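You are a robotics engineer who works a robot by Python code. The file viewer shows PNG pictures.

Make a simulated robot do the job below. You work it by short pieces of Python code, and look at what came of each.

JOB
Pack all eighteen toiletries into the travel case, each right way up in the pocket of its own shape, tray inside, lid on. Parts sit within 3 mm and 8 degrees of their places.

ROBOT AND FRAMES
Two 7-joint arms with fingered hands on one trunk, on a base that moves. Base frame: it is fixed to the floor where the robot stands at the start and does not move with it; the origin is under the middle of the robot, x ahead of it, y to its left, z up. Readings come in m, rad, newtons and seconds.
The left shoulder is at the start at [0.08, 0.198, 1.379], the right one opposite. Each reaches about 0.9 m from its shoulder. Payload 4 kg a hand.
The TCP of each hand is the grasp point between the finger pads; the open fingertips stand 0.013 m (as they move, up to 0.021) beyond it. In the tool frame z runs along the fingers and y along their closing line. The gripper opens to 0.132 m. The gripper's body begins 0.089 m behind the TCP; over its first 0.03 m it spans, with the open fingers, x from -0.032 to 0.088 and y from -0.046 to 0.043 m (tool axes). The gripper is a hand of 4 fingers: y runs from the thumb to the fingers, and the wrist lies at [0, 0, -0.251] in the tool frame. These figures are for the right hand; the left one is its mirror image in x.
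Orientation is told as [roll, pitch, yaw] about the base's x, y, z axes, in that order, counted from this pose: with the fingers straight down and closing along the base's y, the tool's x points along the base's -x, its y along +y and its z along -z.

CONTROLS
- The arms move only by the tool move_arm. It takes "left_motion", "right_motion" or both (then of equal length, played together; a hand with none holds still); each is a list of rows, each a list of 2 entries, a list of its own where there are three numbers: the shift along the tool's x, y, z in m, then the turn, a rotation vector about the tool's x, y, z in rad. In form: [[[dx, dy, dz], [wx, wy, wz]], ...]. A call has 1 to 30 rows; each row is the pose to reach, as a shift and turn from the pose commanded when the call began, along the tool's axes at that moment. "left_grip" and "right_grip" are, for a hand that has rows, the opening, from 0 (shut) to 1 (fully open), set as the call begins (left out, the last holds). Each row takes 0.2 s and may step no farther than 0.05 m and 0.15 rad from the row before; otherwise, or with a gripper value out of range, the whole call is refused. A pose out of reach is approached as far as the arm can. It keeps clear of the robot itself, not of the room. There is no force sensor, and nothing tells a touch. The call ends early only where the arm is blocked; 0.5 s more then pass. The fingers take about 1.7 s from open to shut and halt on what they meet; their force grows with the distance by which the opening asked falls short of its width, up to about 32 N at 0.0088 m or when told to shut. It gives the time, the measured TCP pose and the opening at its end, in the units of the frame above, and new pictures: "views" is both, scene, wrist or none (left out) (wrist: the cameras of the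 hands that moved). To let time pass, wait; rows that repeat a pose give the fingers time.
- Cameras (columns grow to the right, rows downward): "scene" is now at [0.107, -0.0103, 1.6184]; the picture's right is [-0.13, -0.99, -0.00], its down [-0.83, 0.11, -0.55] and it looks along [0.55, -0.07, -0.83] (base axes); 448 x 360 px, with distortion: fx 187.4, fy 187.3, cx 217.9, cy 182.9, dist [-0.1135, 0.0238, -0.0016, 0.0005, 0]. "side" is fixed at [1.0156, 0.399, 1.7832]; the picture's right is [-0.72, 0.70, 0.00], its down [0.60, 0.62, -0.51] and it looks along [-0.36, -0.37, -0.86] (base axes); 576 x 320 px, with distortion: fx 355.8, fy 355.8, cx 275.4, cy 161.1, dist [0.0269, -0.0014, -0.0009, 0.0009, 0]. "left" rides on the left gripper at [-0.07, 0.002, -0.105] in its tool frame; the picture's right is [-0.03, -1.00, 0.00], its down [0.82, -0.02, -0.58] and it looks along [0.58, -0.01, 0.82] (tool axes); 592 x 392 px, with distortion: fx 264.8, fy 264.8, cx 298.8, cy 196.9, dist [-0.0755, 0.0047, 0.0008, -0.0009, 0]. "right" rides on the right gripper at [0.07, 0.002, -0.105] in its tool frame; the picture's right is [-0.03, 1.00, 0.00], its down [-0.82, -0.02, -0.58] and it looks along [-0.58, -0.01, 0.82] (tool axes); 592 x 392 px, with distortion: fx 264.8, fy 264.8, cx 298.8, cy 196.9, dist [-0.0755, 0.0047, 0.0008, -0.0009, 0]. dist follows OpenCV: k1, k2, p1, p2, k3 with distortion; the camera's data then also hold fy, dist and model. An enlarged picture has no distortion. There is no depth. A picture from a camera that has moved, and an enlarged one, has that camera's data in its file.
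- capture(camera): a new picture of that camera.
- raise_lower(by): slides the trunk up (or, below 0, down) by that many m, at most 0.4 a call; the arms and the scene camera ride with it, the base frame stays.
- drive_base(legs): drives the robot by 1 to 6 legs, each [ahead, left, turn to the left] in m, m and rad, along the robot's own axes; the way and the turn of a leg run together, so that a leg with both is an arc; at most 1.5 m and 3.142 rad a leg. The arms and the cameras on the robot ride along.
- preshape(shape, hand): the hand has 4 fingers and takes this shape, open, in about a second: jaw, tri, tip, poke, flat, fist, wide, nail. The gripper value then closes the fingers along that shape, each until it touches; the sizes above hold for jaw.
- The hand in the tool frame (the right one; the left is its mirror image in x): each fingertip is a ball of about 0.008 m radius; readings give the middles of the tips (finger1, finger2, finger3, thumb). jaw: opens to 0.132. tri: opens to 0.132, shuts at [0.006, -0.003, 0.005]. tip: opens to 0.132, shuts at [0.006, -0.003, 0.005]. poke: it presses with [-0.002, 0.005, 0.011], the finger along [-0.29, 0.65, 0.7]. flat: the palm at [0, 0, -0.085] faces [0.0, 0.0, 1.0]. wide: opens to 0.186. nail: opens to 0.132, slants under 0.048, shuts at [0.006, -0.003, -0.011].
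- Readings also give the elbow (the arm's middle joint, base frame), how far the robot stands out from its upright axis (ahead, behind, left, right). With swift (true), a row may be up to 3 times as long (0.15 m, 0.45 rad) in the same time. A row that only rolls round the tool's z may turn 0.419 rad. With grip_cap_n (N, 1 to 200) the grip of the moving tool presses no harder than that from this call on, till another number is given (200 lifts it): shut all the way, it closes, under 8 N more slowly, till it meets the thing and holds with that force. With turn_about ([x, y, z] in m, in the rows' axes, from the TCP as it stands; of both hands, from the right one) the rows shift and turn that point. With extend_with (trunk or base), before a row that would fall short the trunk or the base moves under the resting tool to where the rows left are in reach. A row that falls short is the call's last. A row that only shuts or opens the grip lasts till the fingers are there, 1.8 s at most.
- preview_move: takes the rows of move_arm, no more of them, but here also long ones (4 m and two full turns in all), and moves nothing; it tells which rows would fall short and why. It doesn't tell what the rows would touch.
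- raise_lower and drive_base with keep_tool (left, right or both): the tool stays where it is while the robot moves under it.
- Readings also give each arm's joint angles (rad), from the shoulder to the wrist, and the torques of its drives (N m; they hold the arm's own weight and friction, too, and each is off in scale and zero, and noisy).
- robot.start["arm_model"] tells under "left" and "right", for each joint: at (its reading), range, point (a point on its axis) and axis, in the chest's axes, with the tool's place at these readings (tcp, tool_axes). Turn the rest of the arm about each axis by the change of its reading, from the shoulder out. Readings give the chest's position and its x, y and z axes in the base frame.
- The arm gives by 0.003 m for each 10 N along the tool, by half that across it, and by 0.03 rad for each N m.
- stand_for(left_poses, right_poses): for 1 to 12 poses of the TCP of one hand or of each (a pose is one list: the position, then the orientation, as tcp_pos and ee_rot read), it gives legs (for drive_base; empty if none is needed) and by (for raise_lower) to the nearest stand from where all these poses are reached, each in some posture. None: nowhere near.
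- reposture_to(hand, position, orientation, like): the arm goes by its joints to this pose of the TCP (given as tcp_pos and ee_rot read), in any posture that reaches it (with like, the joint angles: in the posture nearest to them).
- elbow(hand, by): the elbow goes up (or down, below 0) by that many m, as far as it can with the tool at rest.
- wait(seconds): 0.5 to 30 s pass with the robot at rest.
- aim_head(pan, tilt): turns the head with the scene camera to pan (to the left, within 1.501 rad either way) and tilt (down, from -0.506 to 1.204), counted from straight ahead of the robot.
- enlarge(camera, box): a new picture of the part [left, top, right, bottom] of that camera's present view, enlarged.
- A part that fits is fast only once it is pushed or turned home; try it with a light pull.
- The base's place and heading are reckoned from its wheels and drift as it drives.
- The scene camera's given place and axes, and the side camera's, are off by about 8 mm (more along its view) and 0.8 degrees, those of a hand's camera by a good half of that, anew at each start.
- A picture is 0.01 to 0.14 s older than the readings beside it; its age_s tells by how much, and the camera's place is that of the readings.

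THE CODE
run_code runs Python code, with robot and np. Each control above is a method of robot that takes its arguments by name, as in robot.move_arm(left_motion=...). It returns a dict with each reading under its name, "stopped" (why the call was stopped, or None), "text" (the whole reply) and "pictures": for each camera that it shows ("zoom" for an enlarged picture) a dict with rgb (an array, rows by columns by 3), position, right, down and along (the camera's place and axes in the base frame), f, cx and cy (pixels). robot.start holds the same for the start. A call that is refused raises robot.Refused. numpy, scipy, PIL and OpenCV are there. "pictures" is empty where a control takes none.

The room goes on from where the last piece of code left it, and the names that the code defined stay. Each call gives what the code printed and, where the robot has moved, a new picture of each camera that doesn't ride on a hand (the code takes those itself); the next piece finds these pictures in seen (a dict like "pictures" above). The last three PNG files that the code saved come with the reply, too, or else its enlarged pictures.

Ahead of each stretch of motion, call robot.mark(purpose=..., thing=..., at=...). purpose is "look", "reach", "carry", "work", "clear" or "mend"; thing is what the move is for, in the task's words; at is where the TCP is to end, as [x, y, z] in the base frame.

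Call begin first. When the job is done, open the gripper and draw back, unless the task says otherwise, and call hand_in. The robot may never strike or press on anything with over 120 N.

Request:
begin()

```text
The code runs in /workdir/runs/start0.
t: 0.0
left_tcp_pos: [0.3766, 0.0934, 1.0356]
left_ee_rot: [0.0, 0.0, 0.0]
left_width: 0.1321
left_shape: jaw
left_fingertips: [[-0.0176, 0.0739, 0.0056], [0.0184, 0.0734, 0.0049], [0.0179, -0.0742, 0.0056], [-0.0182, -0.074, 0.0054]]
left_joint angles: [-0.335, -0.815, 1.651, 1.218, 1.869, 2.836, -2.506]
left_joint torques: [0.3, 3.13, 10.93, 4.32, 0.0, 0.07, -0.01]
left_elbow: [0.1025, 0.1881, 1.1765]
right_tcp_pos: [0.3401, -0.1881, 1.0352]
right_ee_rot: [0.0, -0.001, 0.0]
right_width: 0.1319
right_shape: jaw
right_fingertips: [[0.0182, 0.074, 0.0053], [-0.0177, 0.0745, 0.0046], [-0.0182, -0.0738, 0.005], [0.0177, -0.0742, 0.0051]]
right_joint angles: [-0.038, -1.075, 1.644, 1.491, 1.859, 2.847, 0.326]
right_joint torques: [-1.17, 0.57, 10.66, 5.57, -0.06, -0.15, -0.19]
right_elbow: [0.0525, -0.1988, 1.1775]
trunk travel left (down, up): [-0.788, 0.052]
robot x, y, heading: [-0.0023, 0.0033, 0.001]
stands out: [0.472, 0.275, 0.308, 0.275]
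chest position: [0.0017, -0.0007, 1.3783]
chest axes: [[1.0, 0.0, -0.0008], [0.0, 1.0, 0.0002], [0.0008, -0.0002, 1.0]]
head pan, tilt: [-0.133, 0.986]
at 0 s; pictures: scene, side
```

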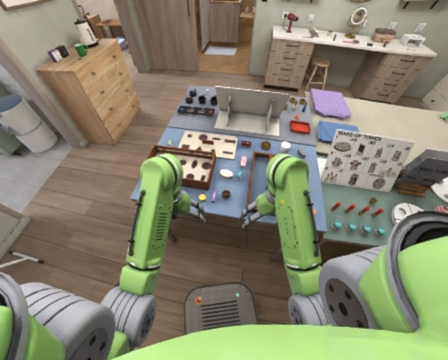

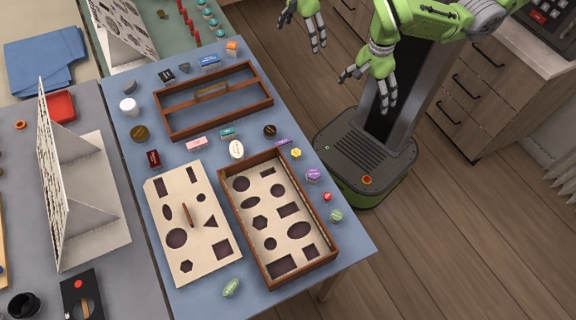

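```python
import numpy as np, cv2, json
from PIL import Image
print(robot.start.keys())
for k,v in robot.start['pictures'].items():
    print(k,{a:(b if a!='rgb' else b.shape) for a,b in v.items()})
print(robot.start['arm_model'])
r=robot.enlarge(camera='side',box=[90,20,390,320])
z=r['pictures']['zoom']
print({a:(b if a!='rgb' else b.shape) for a,b in z.items()})
r=robot.enlarge(camera='scene',box=[130,110,330,240])
z=r['pictures']['zoom']
print({a:(b if a!='rgb' else b.shape) for a,b in z.items()})
```

```text
dict_keys(['stopped', 'text', 't', 'left_tcp_pos', 'left_ee_rot', 'left_width', 'left_shape', 'left_fingertips', 'left_joint angles', 'left_joint torques', 'left_elbow', 'right_tcp_pos', 'right_ee_rot', 'right_width', 'right_shape', 'right_fingertips', 'right_joint angles', 'right_joint torques', 'right_elbow', 'trunk travel left (down, up)', 'robot x, y, heading', 'stands out', 'chest position', 'chest axes', 'head pan, tilt', 'pictures', 'arm_model'])
scene {'position': array([ 0.107 , -0.0103,  1.6184]), 'right': array([-1.320e-01, -9.913e-01, -1.000e-04]), 'down': array([-0.827 ,  0.1101, -0.5513]), 'along': array([ 0.5465, -0.0727, -0.8343]), 'f': 187.4, 'cx': 217.9, 'cy': 182.9, 'fy': 187.3, 'dist': array([-0.1135,  0.0238, -0.0016,  0.0005,  0.    ]), 'model': 'radial', 'age_s': 0.05, 'rgb': (360, 448, 3)}
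right {'position': array([ 0.27  , -0.1846,  1.1393]), 'right': array([0.0257, 0.9997, 0.003 ]), 'down': array([ 0.8161, -0.0228,  0.5775]), 'along': array([ 0.5773, -0.0124, -0.8164]), 'f': 264.8, 'cx': 298.8, 'cy': 196.9, 'fy': 264.8, 'dist': array([-0.0755,  0.0047,  0.0008, -0.0009,  0.    ]), 'model': 'radial', 'age_s': 0.023, 'rgb': (392, 592, 3)}
left {'position': array([0.4459, 0.0971, 1.1406]), 'right': array([ 2.580e-02, -9.997e-01,  6.000e-04]), 'down': array([-0.8159, -0.0207,  0.5778]), 'along': array([-0.5776, -0.0154, -0.8161]), 'f': 264.8, 'cx': 298.8, 'cy': 196.9, 'fy': 264.8, 'dist': array([-0.0755,  0.0047,  0.0008, -0.0009,  0.    ]), 'model': 'radial', 'age_s': 0.043, 'rgb': (392, 592, 3)}
side {'position': array([1.0156, 0.399 , 1.7832]), 'right': array([-0.7172,  0.6969,  0.    ]), 'down': array([ 0.599 ,  0.6164, -0.5111]), 'along': array([-0.3562, -0.3665, -0.8595]), 'f': 355.8, 'cx': 275.4, 'cy': 161.1, 'fy': 355.8, 'dist': array([ 0.0269, -0.0014, -0.0009,  0.0009,  0.    ]), 'model': 'radial', 'age_s': 0.02, 'rgb': (320, 576, 3)}
{'left': {'at': [-0.33563, -0.81489, 1.65056, 1.21894, 1.86977, 2.83581, -2.50699], 'range': [[-1.8675, 1.8675], [-1.15192, 2.16421], [-0.45379, 1.65806], [0.03491, 2.56563], [-2.86234, 2.86234], [-2.86234, 2.86234], [-3.00197, 3.00197]], 'point': [[0.0788, 0.1978, 0.1002], [0.0788, 0.1978, 0.0002], [-0.0364, 0.238, -0.1151], [0.1041, 0.189, -0.2009], [0.2015, 0.155, -0.1873], [0.3748, 0.0945, -0.0907], [0.3749, 0.0945, -0.1607]], 'axis': [[-0.0008, 0.0002, 1.0], [-0.3293, -0.9442, -0.0001], [-0.3293, -0.9442, -0.0001], [-0.3293, -0.9442, -0.0001], [-0.8355, 0.2915, -0.4658], [-0.6979, 0.5134, 0.4993], [-0.001, 0.0003, 1.0]], 'slides': [False, False, False, False, False, False, False], 'tcp': [0.3751, 0.0945, -0.342],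 'tool_axes': [[-1.0, -0.0001, -0.001], [-0.0001, 1.0, -0.0003], [0.001, -0.0003, -1.0]]}, 'right': {'at': [-0.03857, -1.07582, 1.6434, 1.48981, 1.85895, 2.84733, 0.32673], 'range': [[-1.8675, 1.8675], [-1.15192, 2.16421], [-0.45379, 1.65806], [0.03491, 2.56563], [-2.86234, 2.86234], [-2.86234, 2.86234], [-3.00197, 3.00197]], 'point': [[0.0788, -0.1973, 0.1003], [0.0788, -0.1973, 0.0002], [-0.0688, -0.203, -0.0797], [0.0519, -0.1984, -0.2018], [0.155, -0.1944, -0.1879], [0.3382, -0.1873, -0.0907], [0.3382, -0.1873, -0.1607]], 'axis': [[0.0008, -0.0002, -1.0], [0.0385, -0.9993, 0.0002], [0.0385, -0.9993, 0.0002], [0.0385, -0.9993, 0.0002], [0.8829, 0.0341, 0.4683], [0.8207, 0.2778, -0.4993], [0.0011, -0.0001, -1.0]], 'slides': [False, False, False, False, False, False, False], 'tcp': [0.3384, -0.1874, -0.3421], 'tool_axes': [[-1.0, 0.0001, -0.0011], [0.0001, 1.0, -0.0001], [0.0011, -0.0001, -1.0]]}}
{'position': array([1.0156, 0.399 , 1.7832]), 'right': array([-0.7172,  0.6969,  0.    ]), 'down': array([ 0.599 ,  0.6164, -0.5111]), 'along': array([-0.3562, -0.3665, -0.8595]), 'f': 381.3, 'cx': 318.4, 'cy': 150.3, 'age_s': 0.02, 'rgb': (320, 576, 3)}
{'position': array([ 0.107 , -0.0103,  1.6184]), 'right': array([-1.320e-01, -9.913e-01, -1.000e-04]), 'down': array([-0.827 ,  0.1101, -0.5513]), 'along': array([ 0.5465, -0.0727, -0.8343]), 'f': 399.1, 'cx': 195.3, 'cy': 196.8, 'age_s': 0.05, 'rgb': (358, 448, 3)}
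at 0 s; pictures: 002_zoom.png, 003_zoom.png
```

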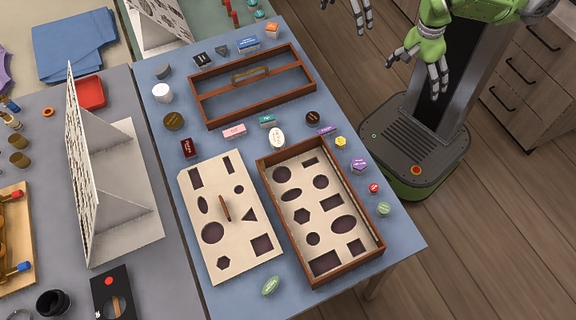

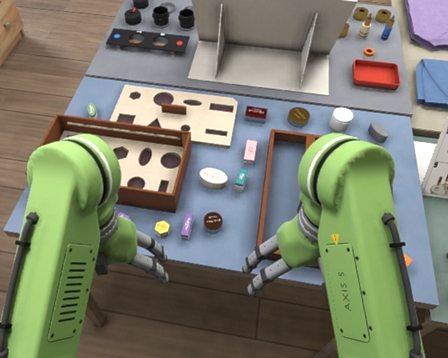

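```python
import os
Z={}
def zoom(cam,box,name=None,up=1):
    r=robot.enlarge(camera=cam,box=[int(b) for b in box])
    z=r['pictures']['zoom']
    if name:
        Z[name]=z
        im=z['rgb']
        if up!=1: im=cv2.resize(im,None,fx=up,fy=up,interpolation=cv2.INTER_CUBIC)
        Image.fromarray(im).save(name+'.png')
    return z
for n,b in dict(a=[110,30,290,130],b=[130,110,310,210],c=[205,140,385,240]).items():
    z=zoom('side',b,'s_'+n,2); print(z['f'],z['cx'],z['cy'])
```

```text
1142.6 528.8 419.0
1139.7 464.5 163.3
1139.7 225.6 67.3
at 0 s; pictures: s_a.png, s_b.png, s_c.png
```

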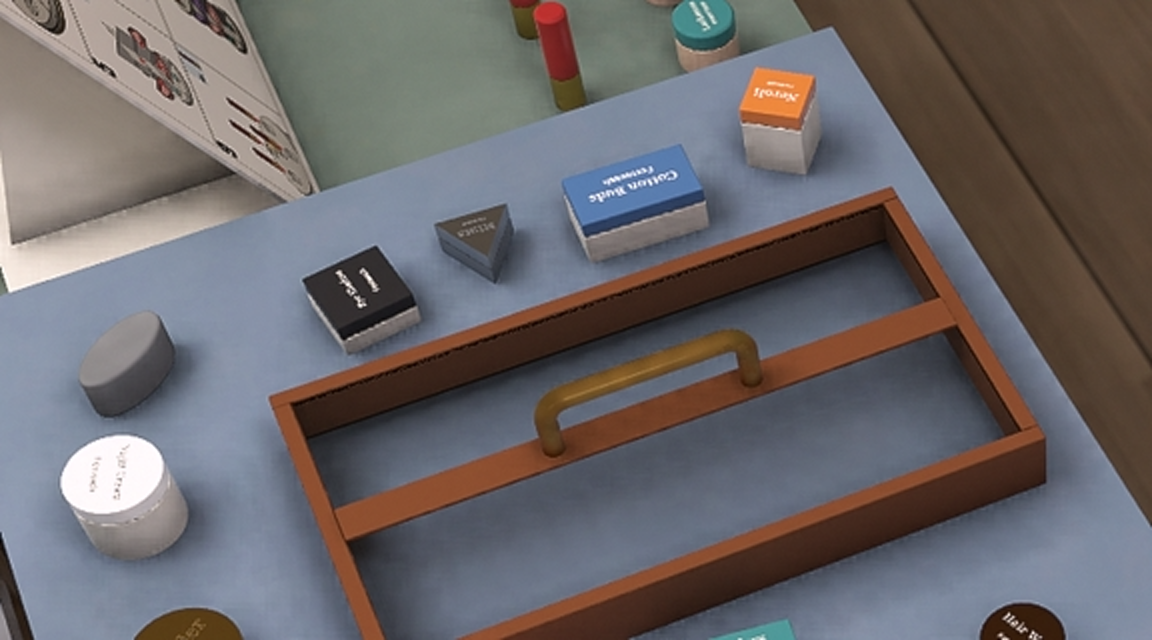

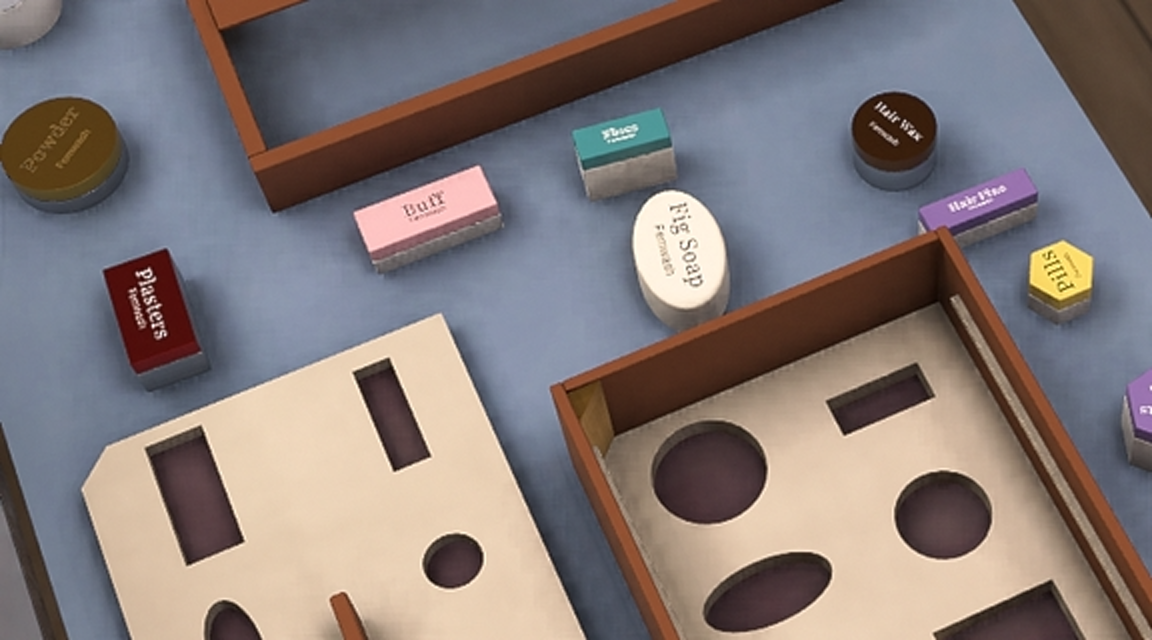

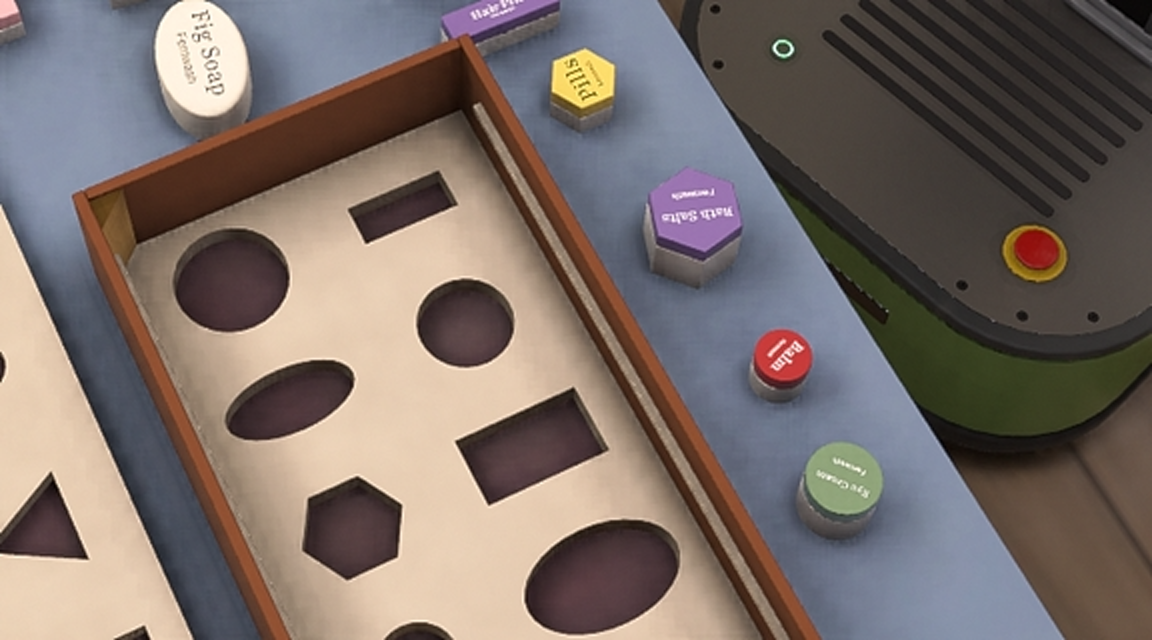

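```python
for n,b in dict(d=[120,150,300,250],e=[150,215,330,315],f=[220,200,400,300]).items():
    z=zoom('side',b,'s_'+n,2); print(z['f'],z['cx'],z['cy'])
```

```text
1139.7 496.5 35.3
1141.3 401.1 -172.3
1141.8 177.7 -124.5
at 0 s; pictures: s_d.png, s_e.png, s_f.png
```

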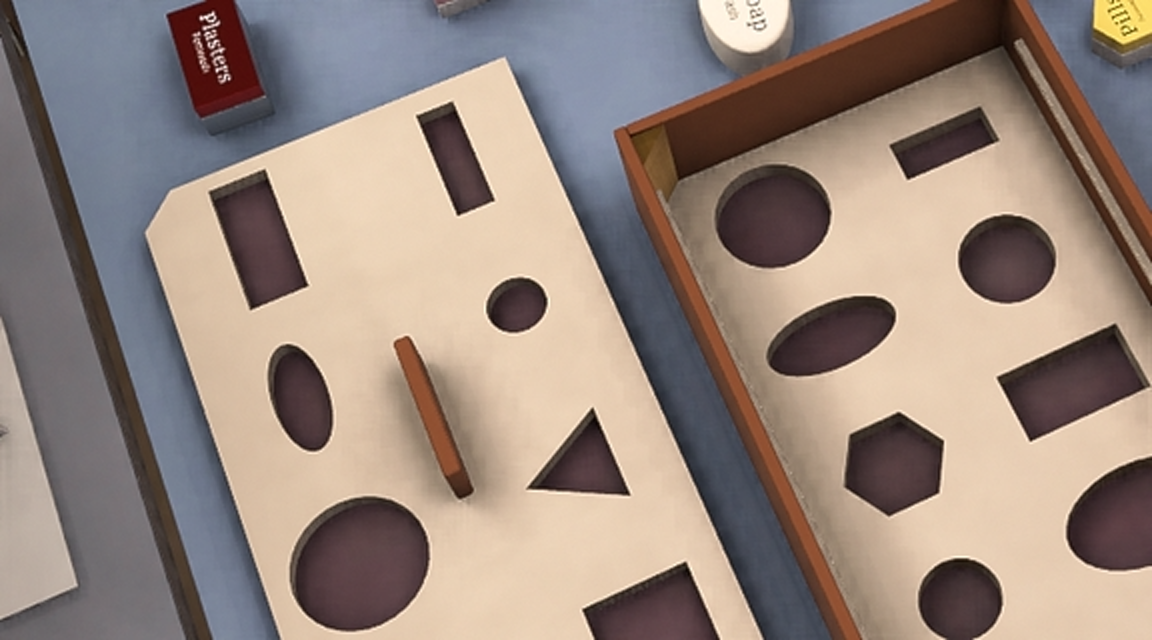

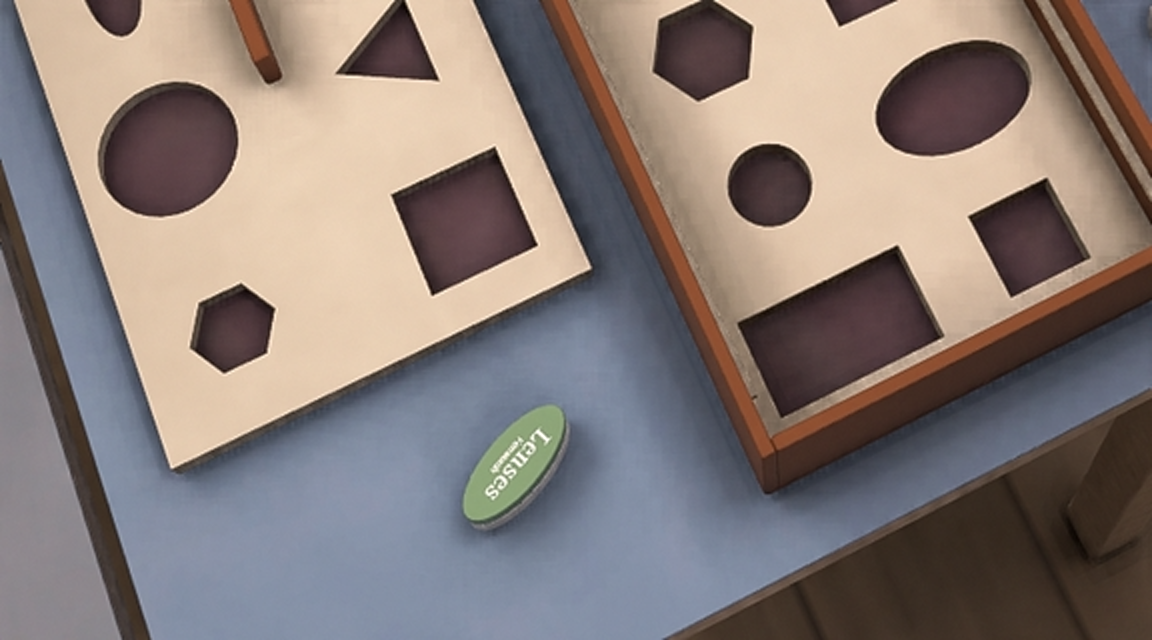

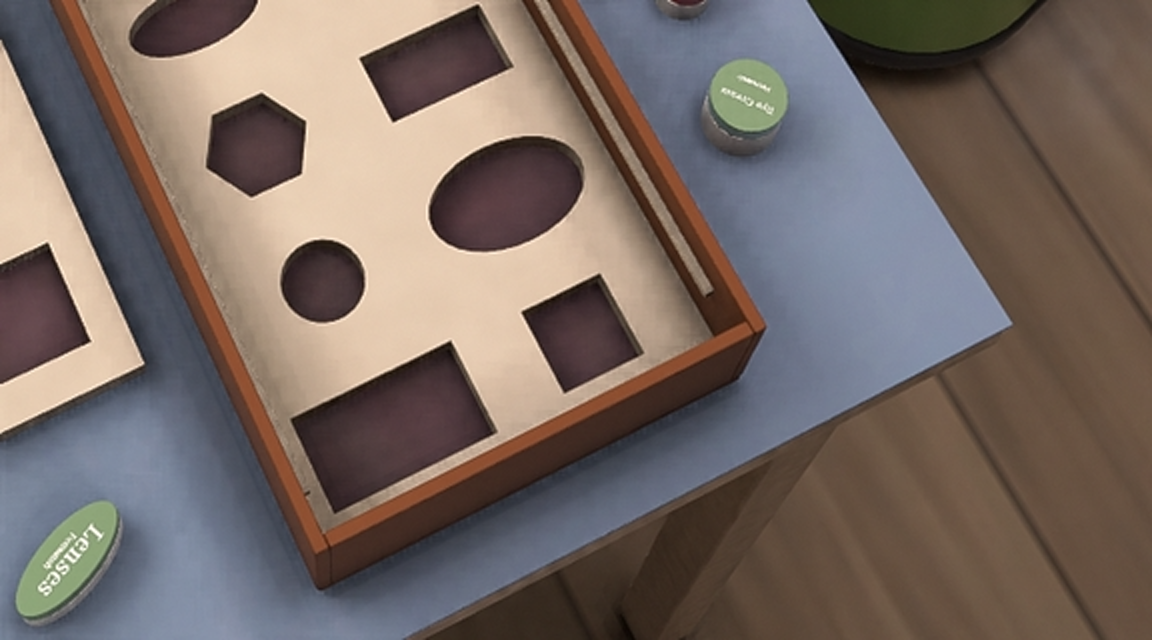

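```python
for c in ['left','right']:
    r=robot.capture(camera=c)
    p=r['pictures'][c]; Z['h0_'+c]=p
    print({a:(b if a!='rgb' else b.shape) for a,b in p.items()})
    Image.fromarray(cv2.resize(p['rgb'],None,fx=2,fy=2,interpolation=cv2.INTER_CUBIC)).save(f'h0_{c}.png')
print(r.keys()); print(r['text'])
zoom('scene',[135,120,235,210],'sc_a',2);
import time
```

```text
{'position': array([0.4459, 0.0971, 1.1406]), 'right': array([ 2.580e-02, -9.997e-01,  6.000e-04]), 'down': array([-0.8159, -0.0207,  0.5778]), 'along': array([-0.5776, -0.0154, -0.8161]), 'f': 264.8, 'cx': 298.8, 'cy': 196.9, 'fy': 264.8, 'dist': array([-0.0755,  0.0047,  0.0008, -0.0009,  0.    ]), 'model': 'radial', 'age_s': 0.043, 'rgb': (392, 592, 3)}
{'position': array([ 0.27  , -0.1846,  1.1393]), 'right': array([0.0257, 0.9997, 0.003 ]), 'down': array([ 0.8161, -0.0228,  0.5775]), 'along': array([ 0.5773, -0.0124, -0.8164]), 'f': 264.8, 'cx': 298.8, 'cy': 196.9, 'fy': 264.8, 'dist': array([-0.0755,  0.0047,  0.0008, -0.0009,  0.    ]), 'model': 'radial', 'age_s': 0.023, 'rgb': (392, 592, 3)}
dict_keys(['stopped', 'text', 'taken', 'pictures'])
taken
at 0 s; pictures: h0_left.png, h0_right.png, sc_a.png
```

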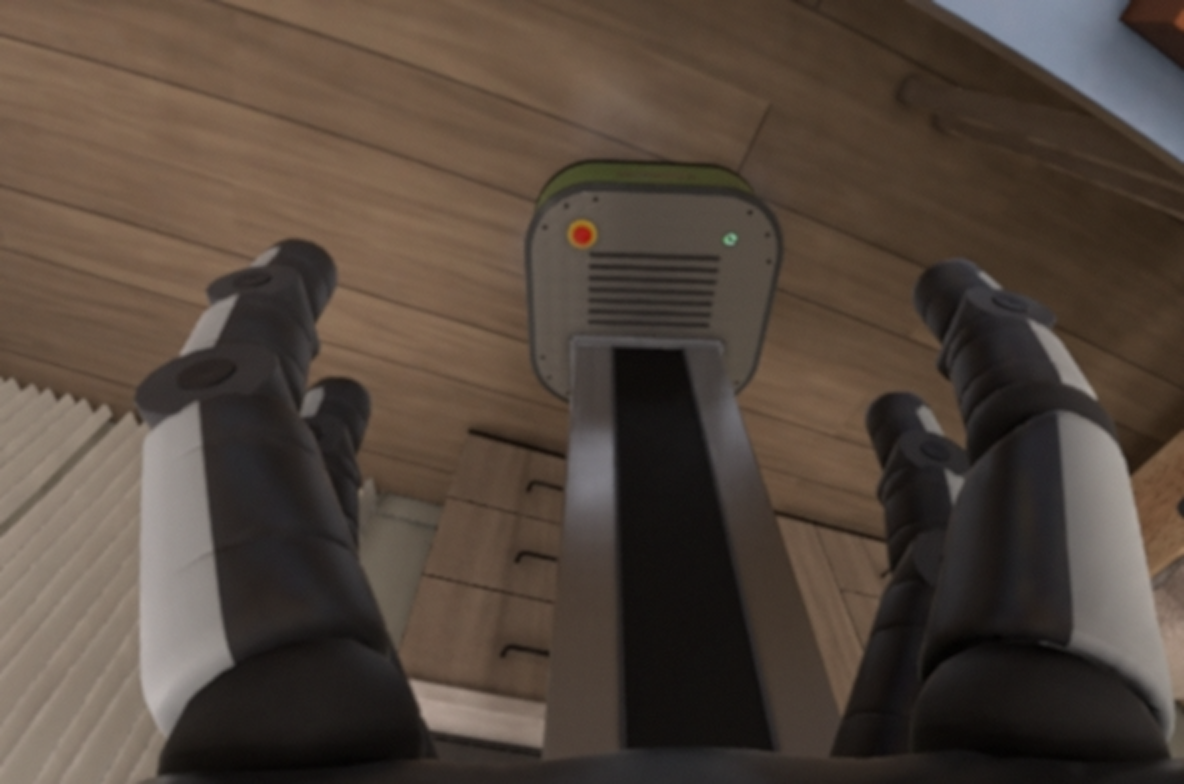

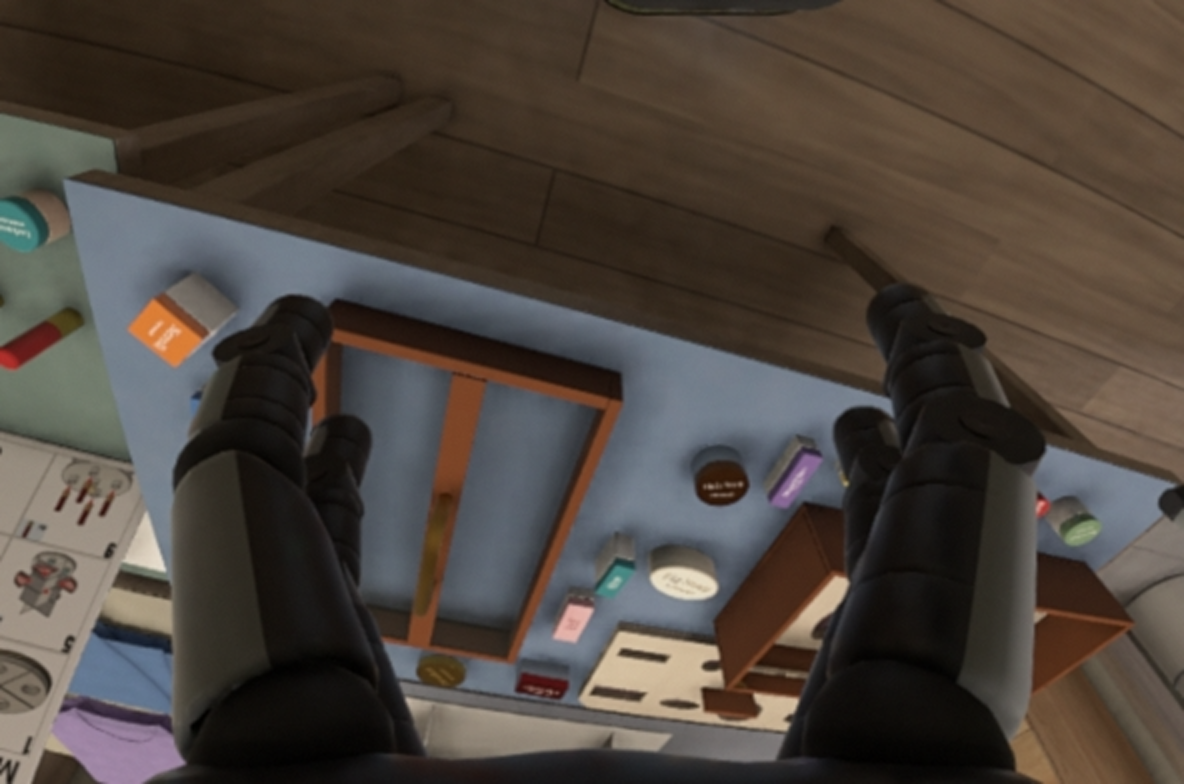

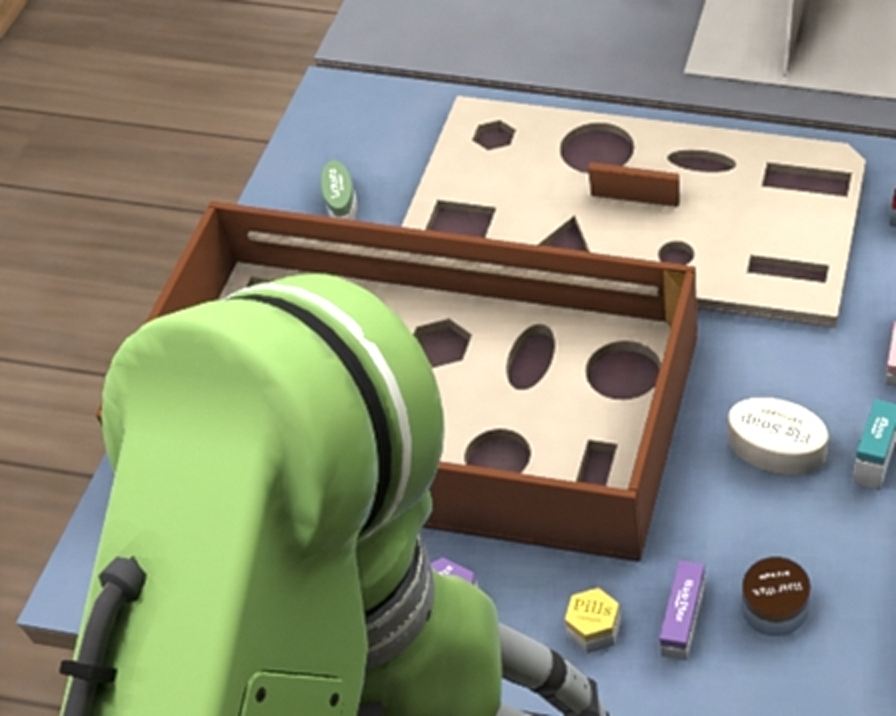

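```python
lib = r'''
import numpy as np, cv2, pickle
from PIL import Image
from scipy.spatial.transform import Rotation as Rot
from scipy.optimize import least_squares
from scipy import ndimage as ndi
def camR(p):
    R=np.stack([p['right'],p['down'],p['along']],1).astype(float)
    u,s,vt=np.linalg.svd(R); return u@vt
def distort(x,y,d):
    r2=x*x+y*y; k=1+d[0]*r2+d[1]*r2*r2+d[4]*r2**3
    return x*k+2*d[2]*x*y+d[3]*(r2+2*x*x), y*k+d[2]*(r2+2*y*y)+2*d[3]*x*y
def proj(p,X):
    X=np.asarray(X,float); q=(X-p['position'])@camR(p)
    x=q[...,0]/q[...,2]; y=q[...,1]/q[...,2]
    if 'dist' in p: x,y=distort(x,y,p['dist'])
    return np.stack([x*p['f']+p['cx'],y*p.get('fy',p['f'])+p['cy']],-1)
def ray(p,uv):
    uv=np.asarray(uv,float)
    x0=(uv[...,0]-p['cx'])/p['f']; y0=(uv[...,1]-p['cy'])/p.get('fy',p['f'])
    x,y=x0.copy(),y0.copy()
    if 'dist' in p:
        for i in range(30):
            a,b=distort(x,y,p['dist']); x=x+(x0-a); y=y+(y0-b)
    d=np.stack([x,y,np.ones_like(x)],-1)@camR(p).T
    return d/np.linalg.norm(d,axis=-1,keepdims=True)
def hit(p,uv,z):
    d=ray(p,uv); t=(z-p['position'][2])/d[...,2]
    return p['position']+d*t[...,None]
def tri(obs):
    A=np.zeros((3,3)); b=np.zeros(3)
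    for p,uv in obs:
        d=ray(p,uv); M=np.eye(3)-np.outer(d,d); A+=M; b+=M@p['position']
    X=np.linalg.solve(A,b)
    e=[np.linalg.norm(np.cross(X-p['position'],ray(p,uv))) for p,uv in obs]
    return X,np.array(e)
def save(name,im,up=1):
    im=np.clip(im,0,255).astype(np.uint8)
    if up!=1: im=cv2.resize(im,None,fx=up,fy=up,interpolation=cv2.INTER_CUBIC)
    Image.fromarray(im).save(name+'.png')
'''
open('lib.py','w').write(lib); exec(lib)
def mosaic(cam,box,k=6):
    base=robot.capture(camera=cam)['pictures'][cam]
    H,W=base['rgb'].shape[:2]
    tw,th=W/k,H/k
    tiles=[]
    nx=max(1,int(np.ceil((box[2]-box[0]-tw)/(tw*0.8)))+1); ny=max(1,int(np.ceil((box[3]-box[1]-th)/(th*0.8)))+1)
    for x in np.linspace(box[0],max(box[0],box[2]-tw),nx):
        for y in np.linspace(box[1],max(box[1],box[3]-th),ny):
            x0=min(x,W-tw);y0=min(y,H-th)
            tiles.append(robot.enlarge(camera=cam,box=[int(x0),int(y0),int(x0+tw),int(y0+th)])['pictures']['zoom'])
    f=base['f']*k
    ext=np.array([[(-t['cx'])/t['f'],(-t['cy'])/t['f'],(W-t['cx'])/t['f'],(H-t['cy'])/t['f']] for t in tiles])
    x0,y0=ext[:,:2].min(0); x1,y1=ext[:,2:].max(0)
    MW,MH=int((x1-x0)*f),int((y1-y0)*f)
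    cx,cy=-x0*f,-y0*f
    acc=np.zeros((MH,MW,3),np.float32); ws=np.zeros((MH,MW),np.float32)
    w0=np.minimum(np.minimum(np.arange(W),np.arange(W)[::-1])[None,:],np.minimum(np.arange(H),np.arange(H)[::-1])[:,None]).astype(np.float32)
    w0=np.clip(w0-1,0,30)**2
    for t in tiles:
        s=f/t['f']; M=np.array([[s,0,cx-s*t['cx']],[0,s,cy-s*t['cy']]])
        w=cv2.warpAffine(w0,M,(MW,MH))
        acc+=cv2.warpAffine(t['rgb'].astype(np.float32),M,(MW,MH),flags=cv2.INTER_CUBIC)*w[...,None]; ws+=w
    im=np.clip(acc/np.maximum(ws,1e-6)[...,None],0,255).astype(np.uint8)
    t=tiles[0]
    return dict(rgb=im,position=t['position'],right=t['right'],down=t['down'],along=t['along'],f=f,cx=cx,cy=cy,cam=cam,valid=ws>0)
t0=time.time()
S0=mosaic('side',[90,25,390,315]); print(time.time()-t0,S0['rgb'].shape)
C0=mosaic('scene',[128,120,330,235]); print(time.time()-t0,C0['rgb'].shape)
save('S0',S0['rgb']); save('C0',C0['rgb'])
```

```text
19.76168203353882 (1734, 1802, 3)
25.601927757263184 (736, 1270, 3)
at 0 s; pictures: S0.png, C0.png
```

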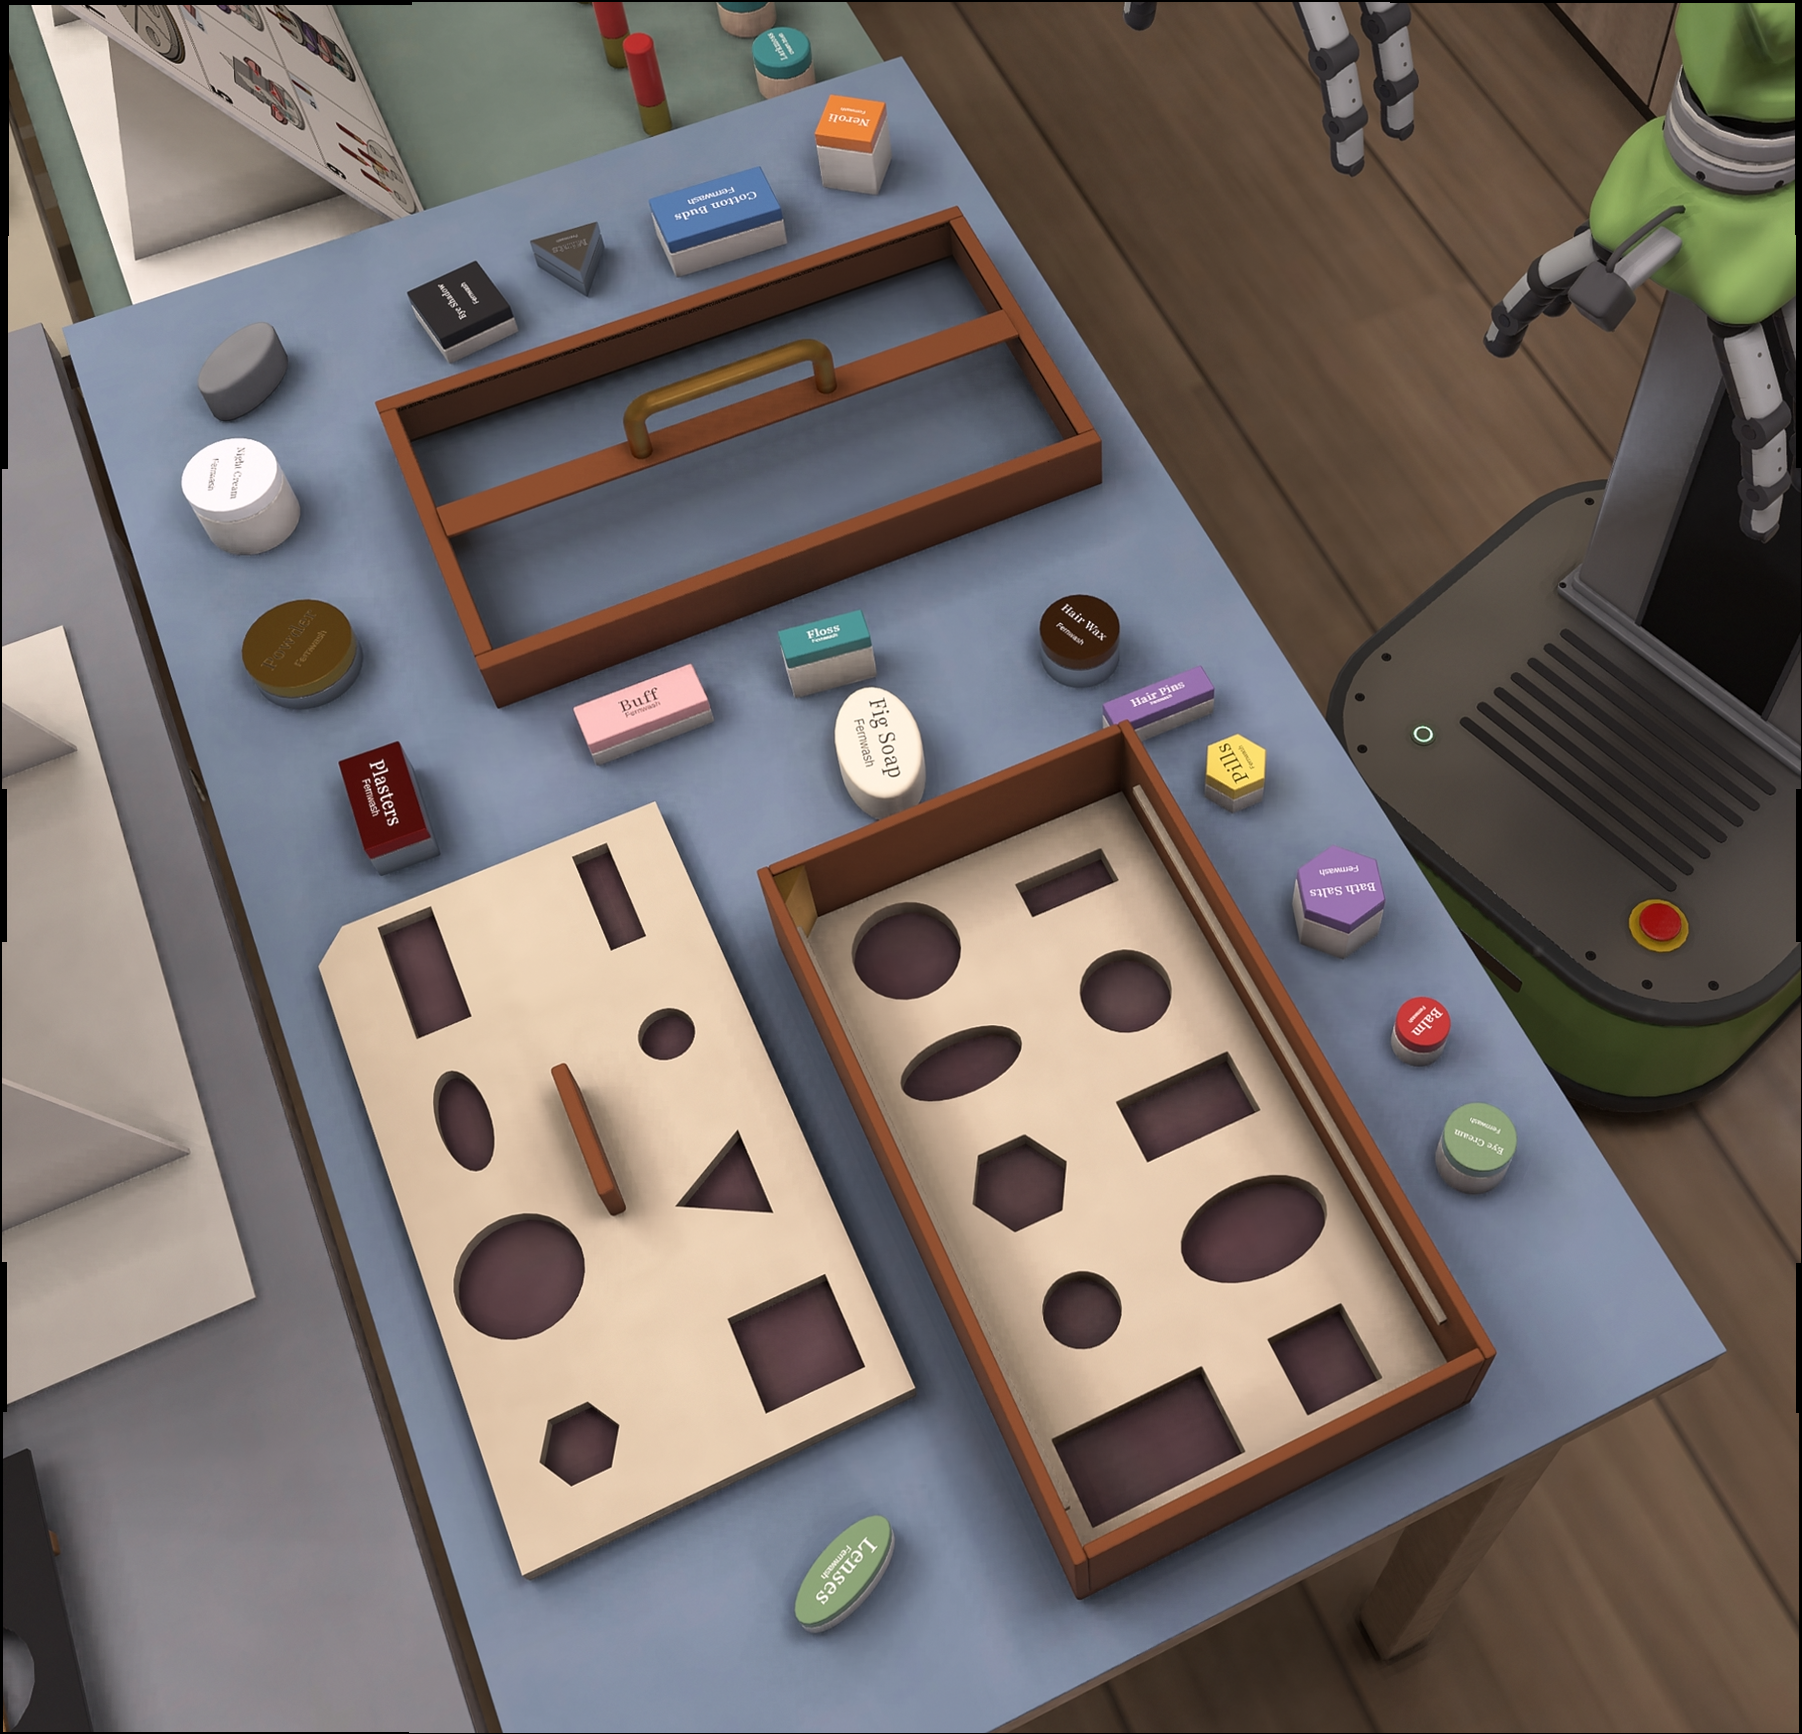

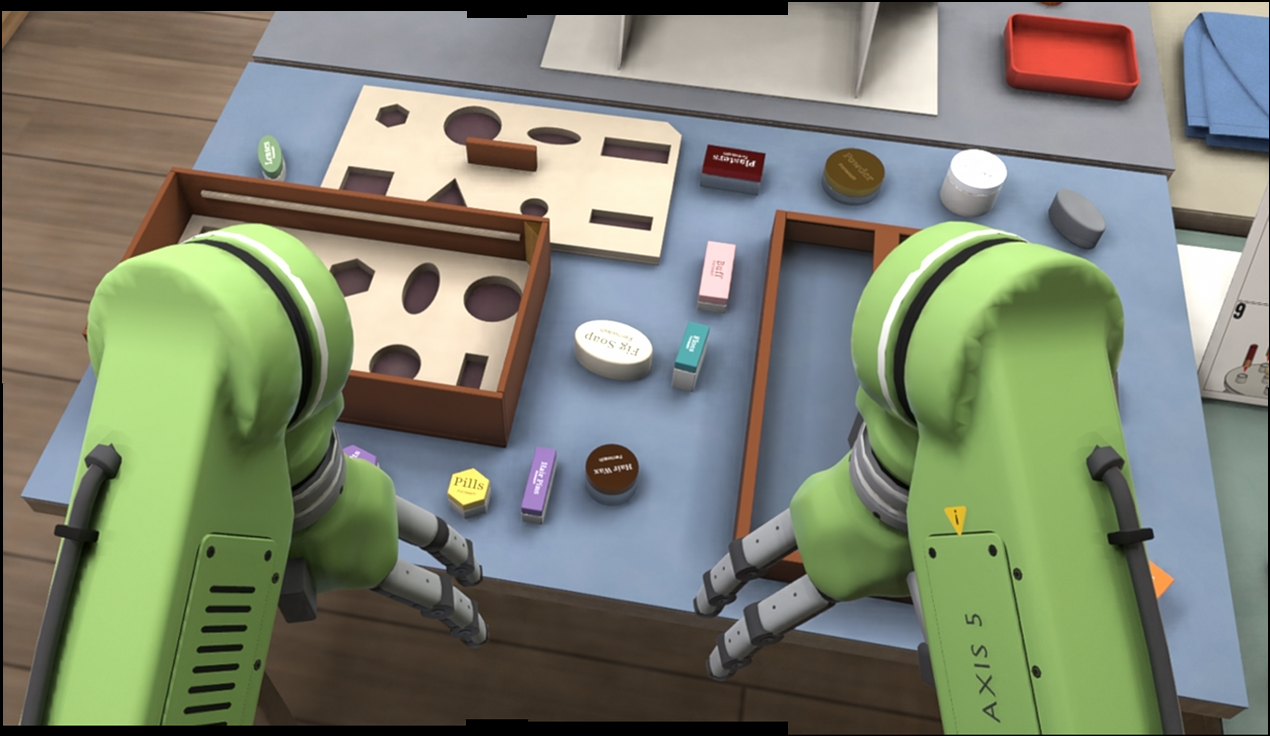

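```python
R0=mosaic('right',[0,60,592,392],k=3); print(R0['rgb'].shape); save('R0',R0['rgb'])
a=S0['rgb'][300:440,170:320]; b=C0['rgb'][170:265,1030:1130]
a=cv2.resize(a,(750,700),interpolation=cv2.INTER_CUBIC); b=cv2.resize(b,(737,700),interpolation=cv2.INTER_CUBIC)
im=np.hstack([a,b]).astype(float); save('pum',(im-70)*2.5)
```

```text
(1188, 2113, 3)
at 0 s; pictures: pum.png
```

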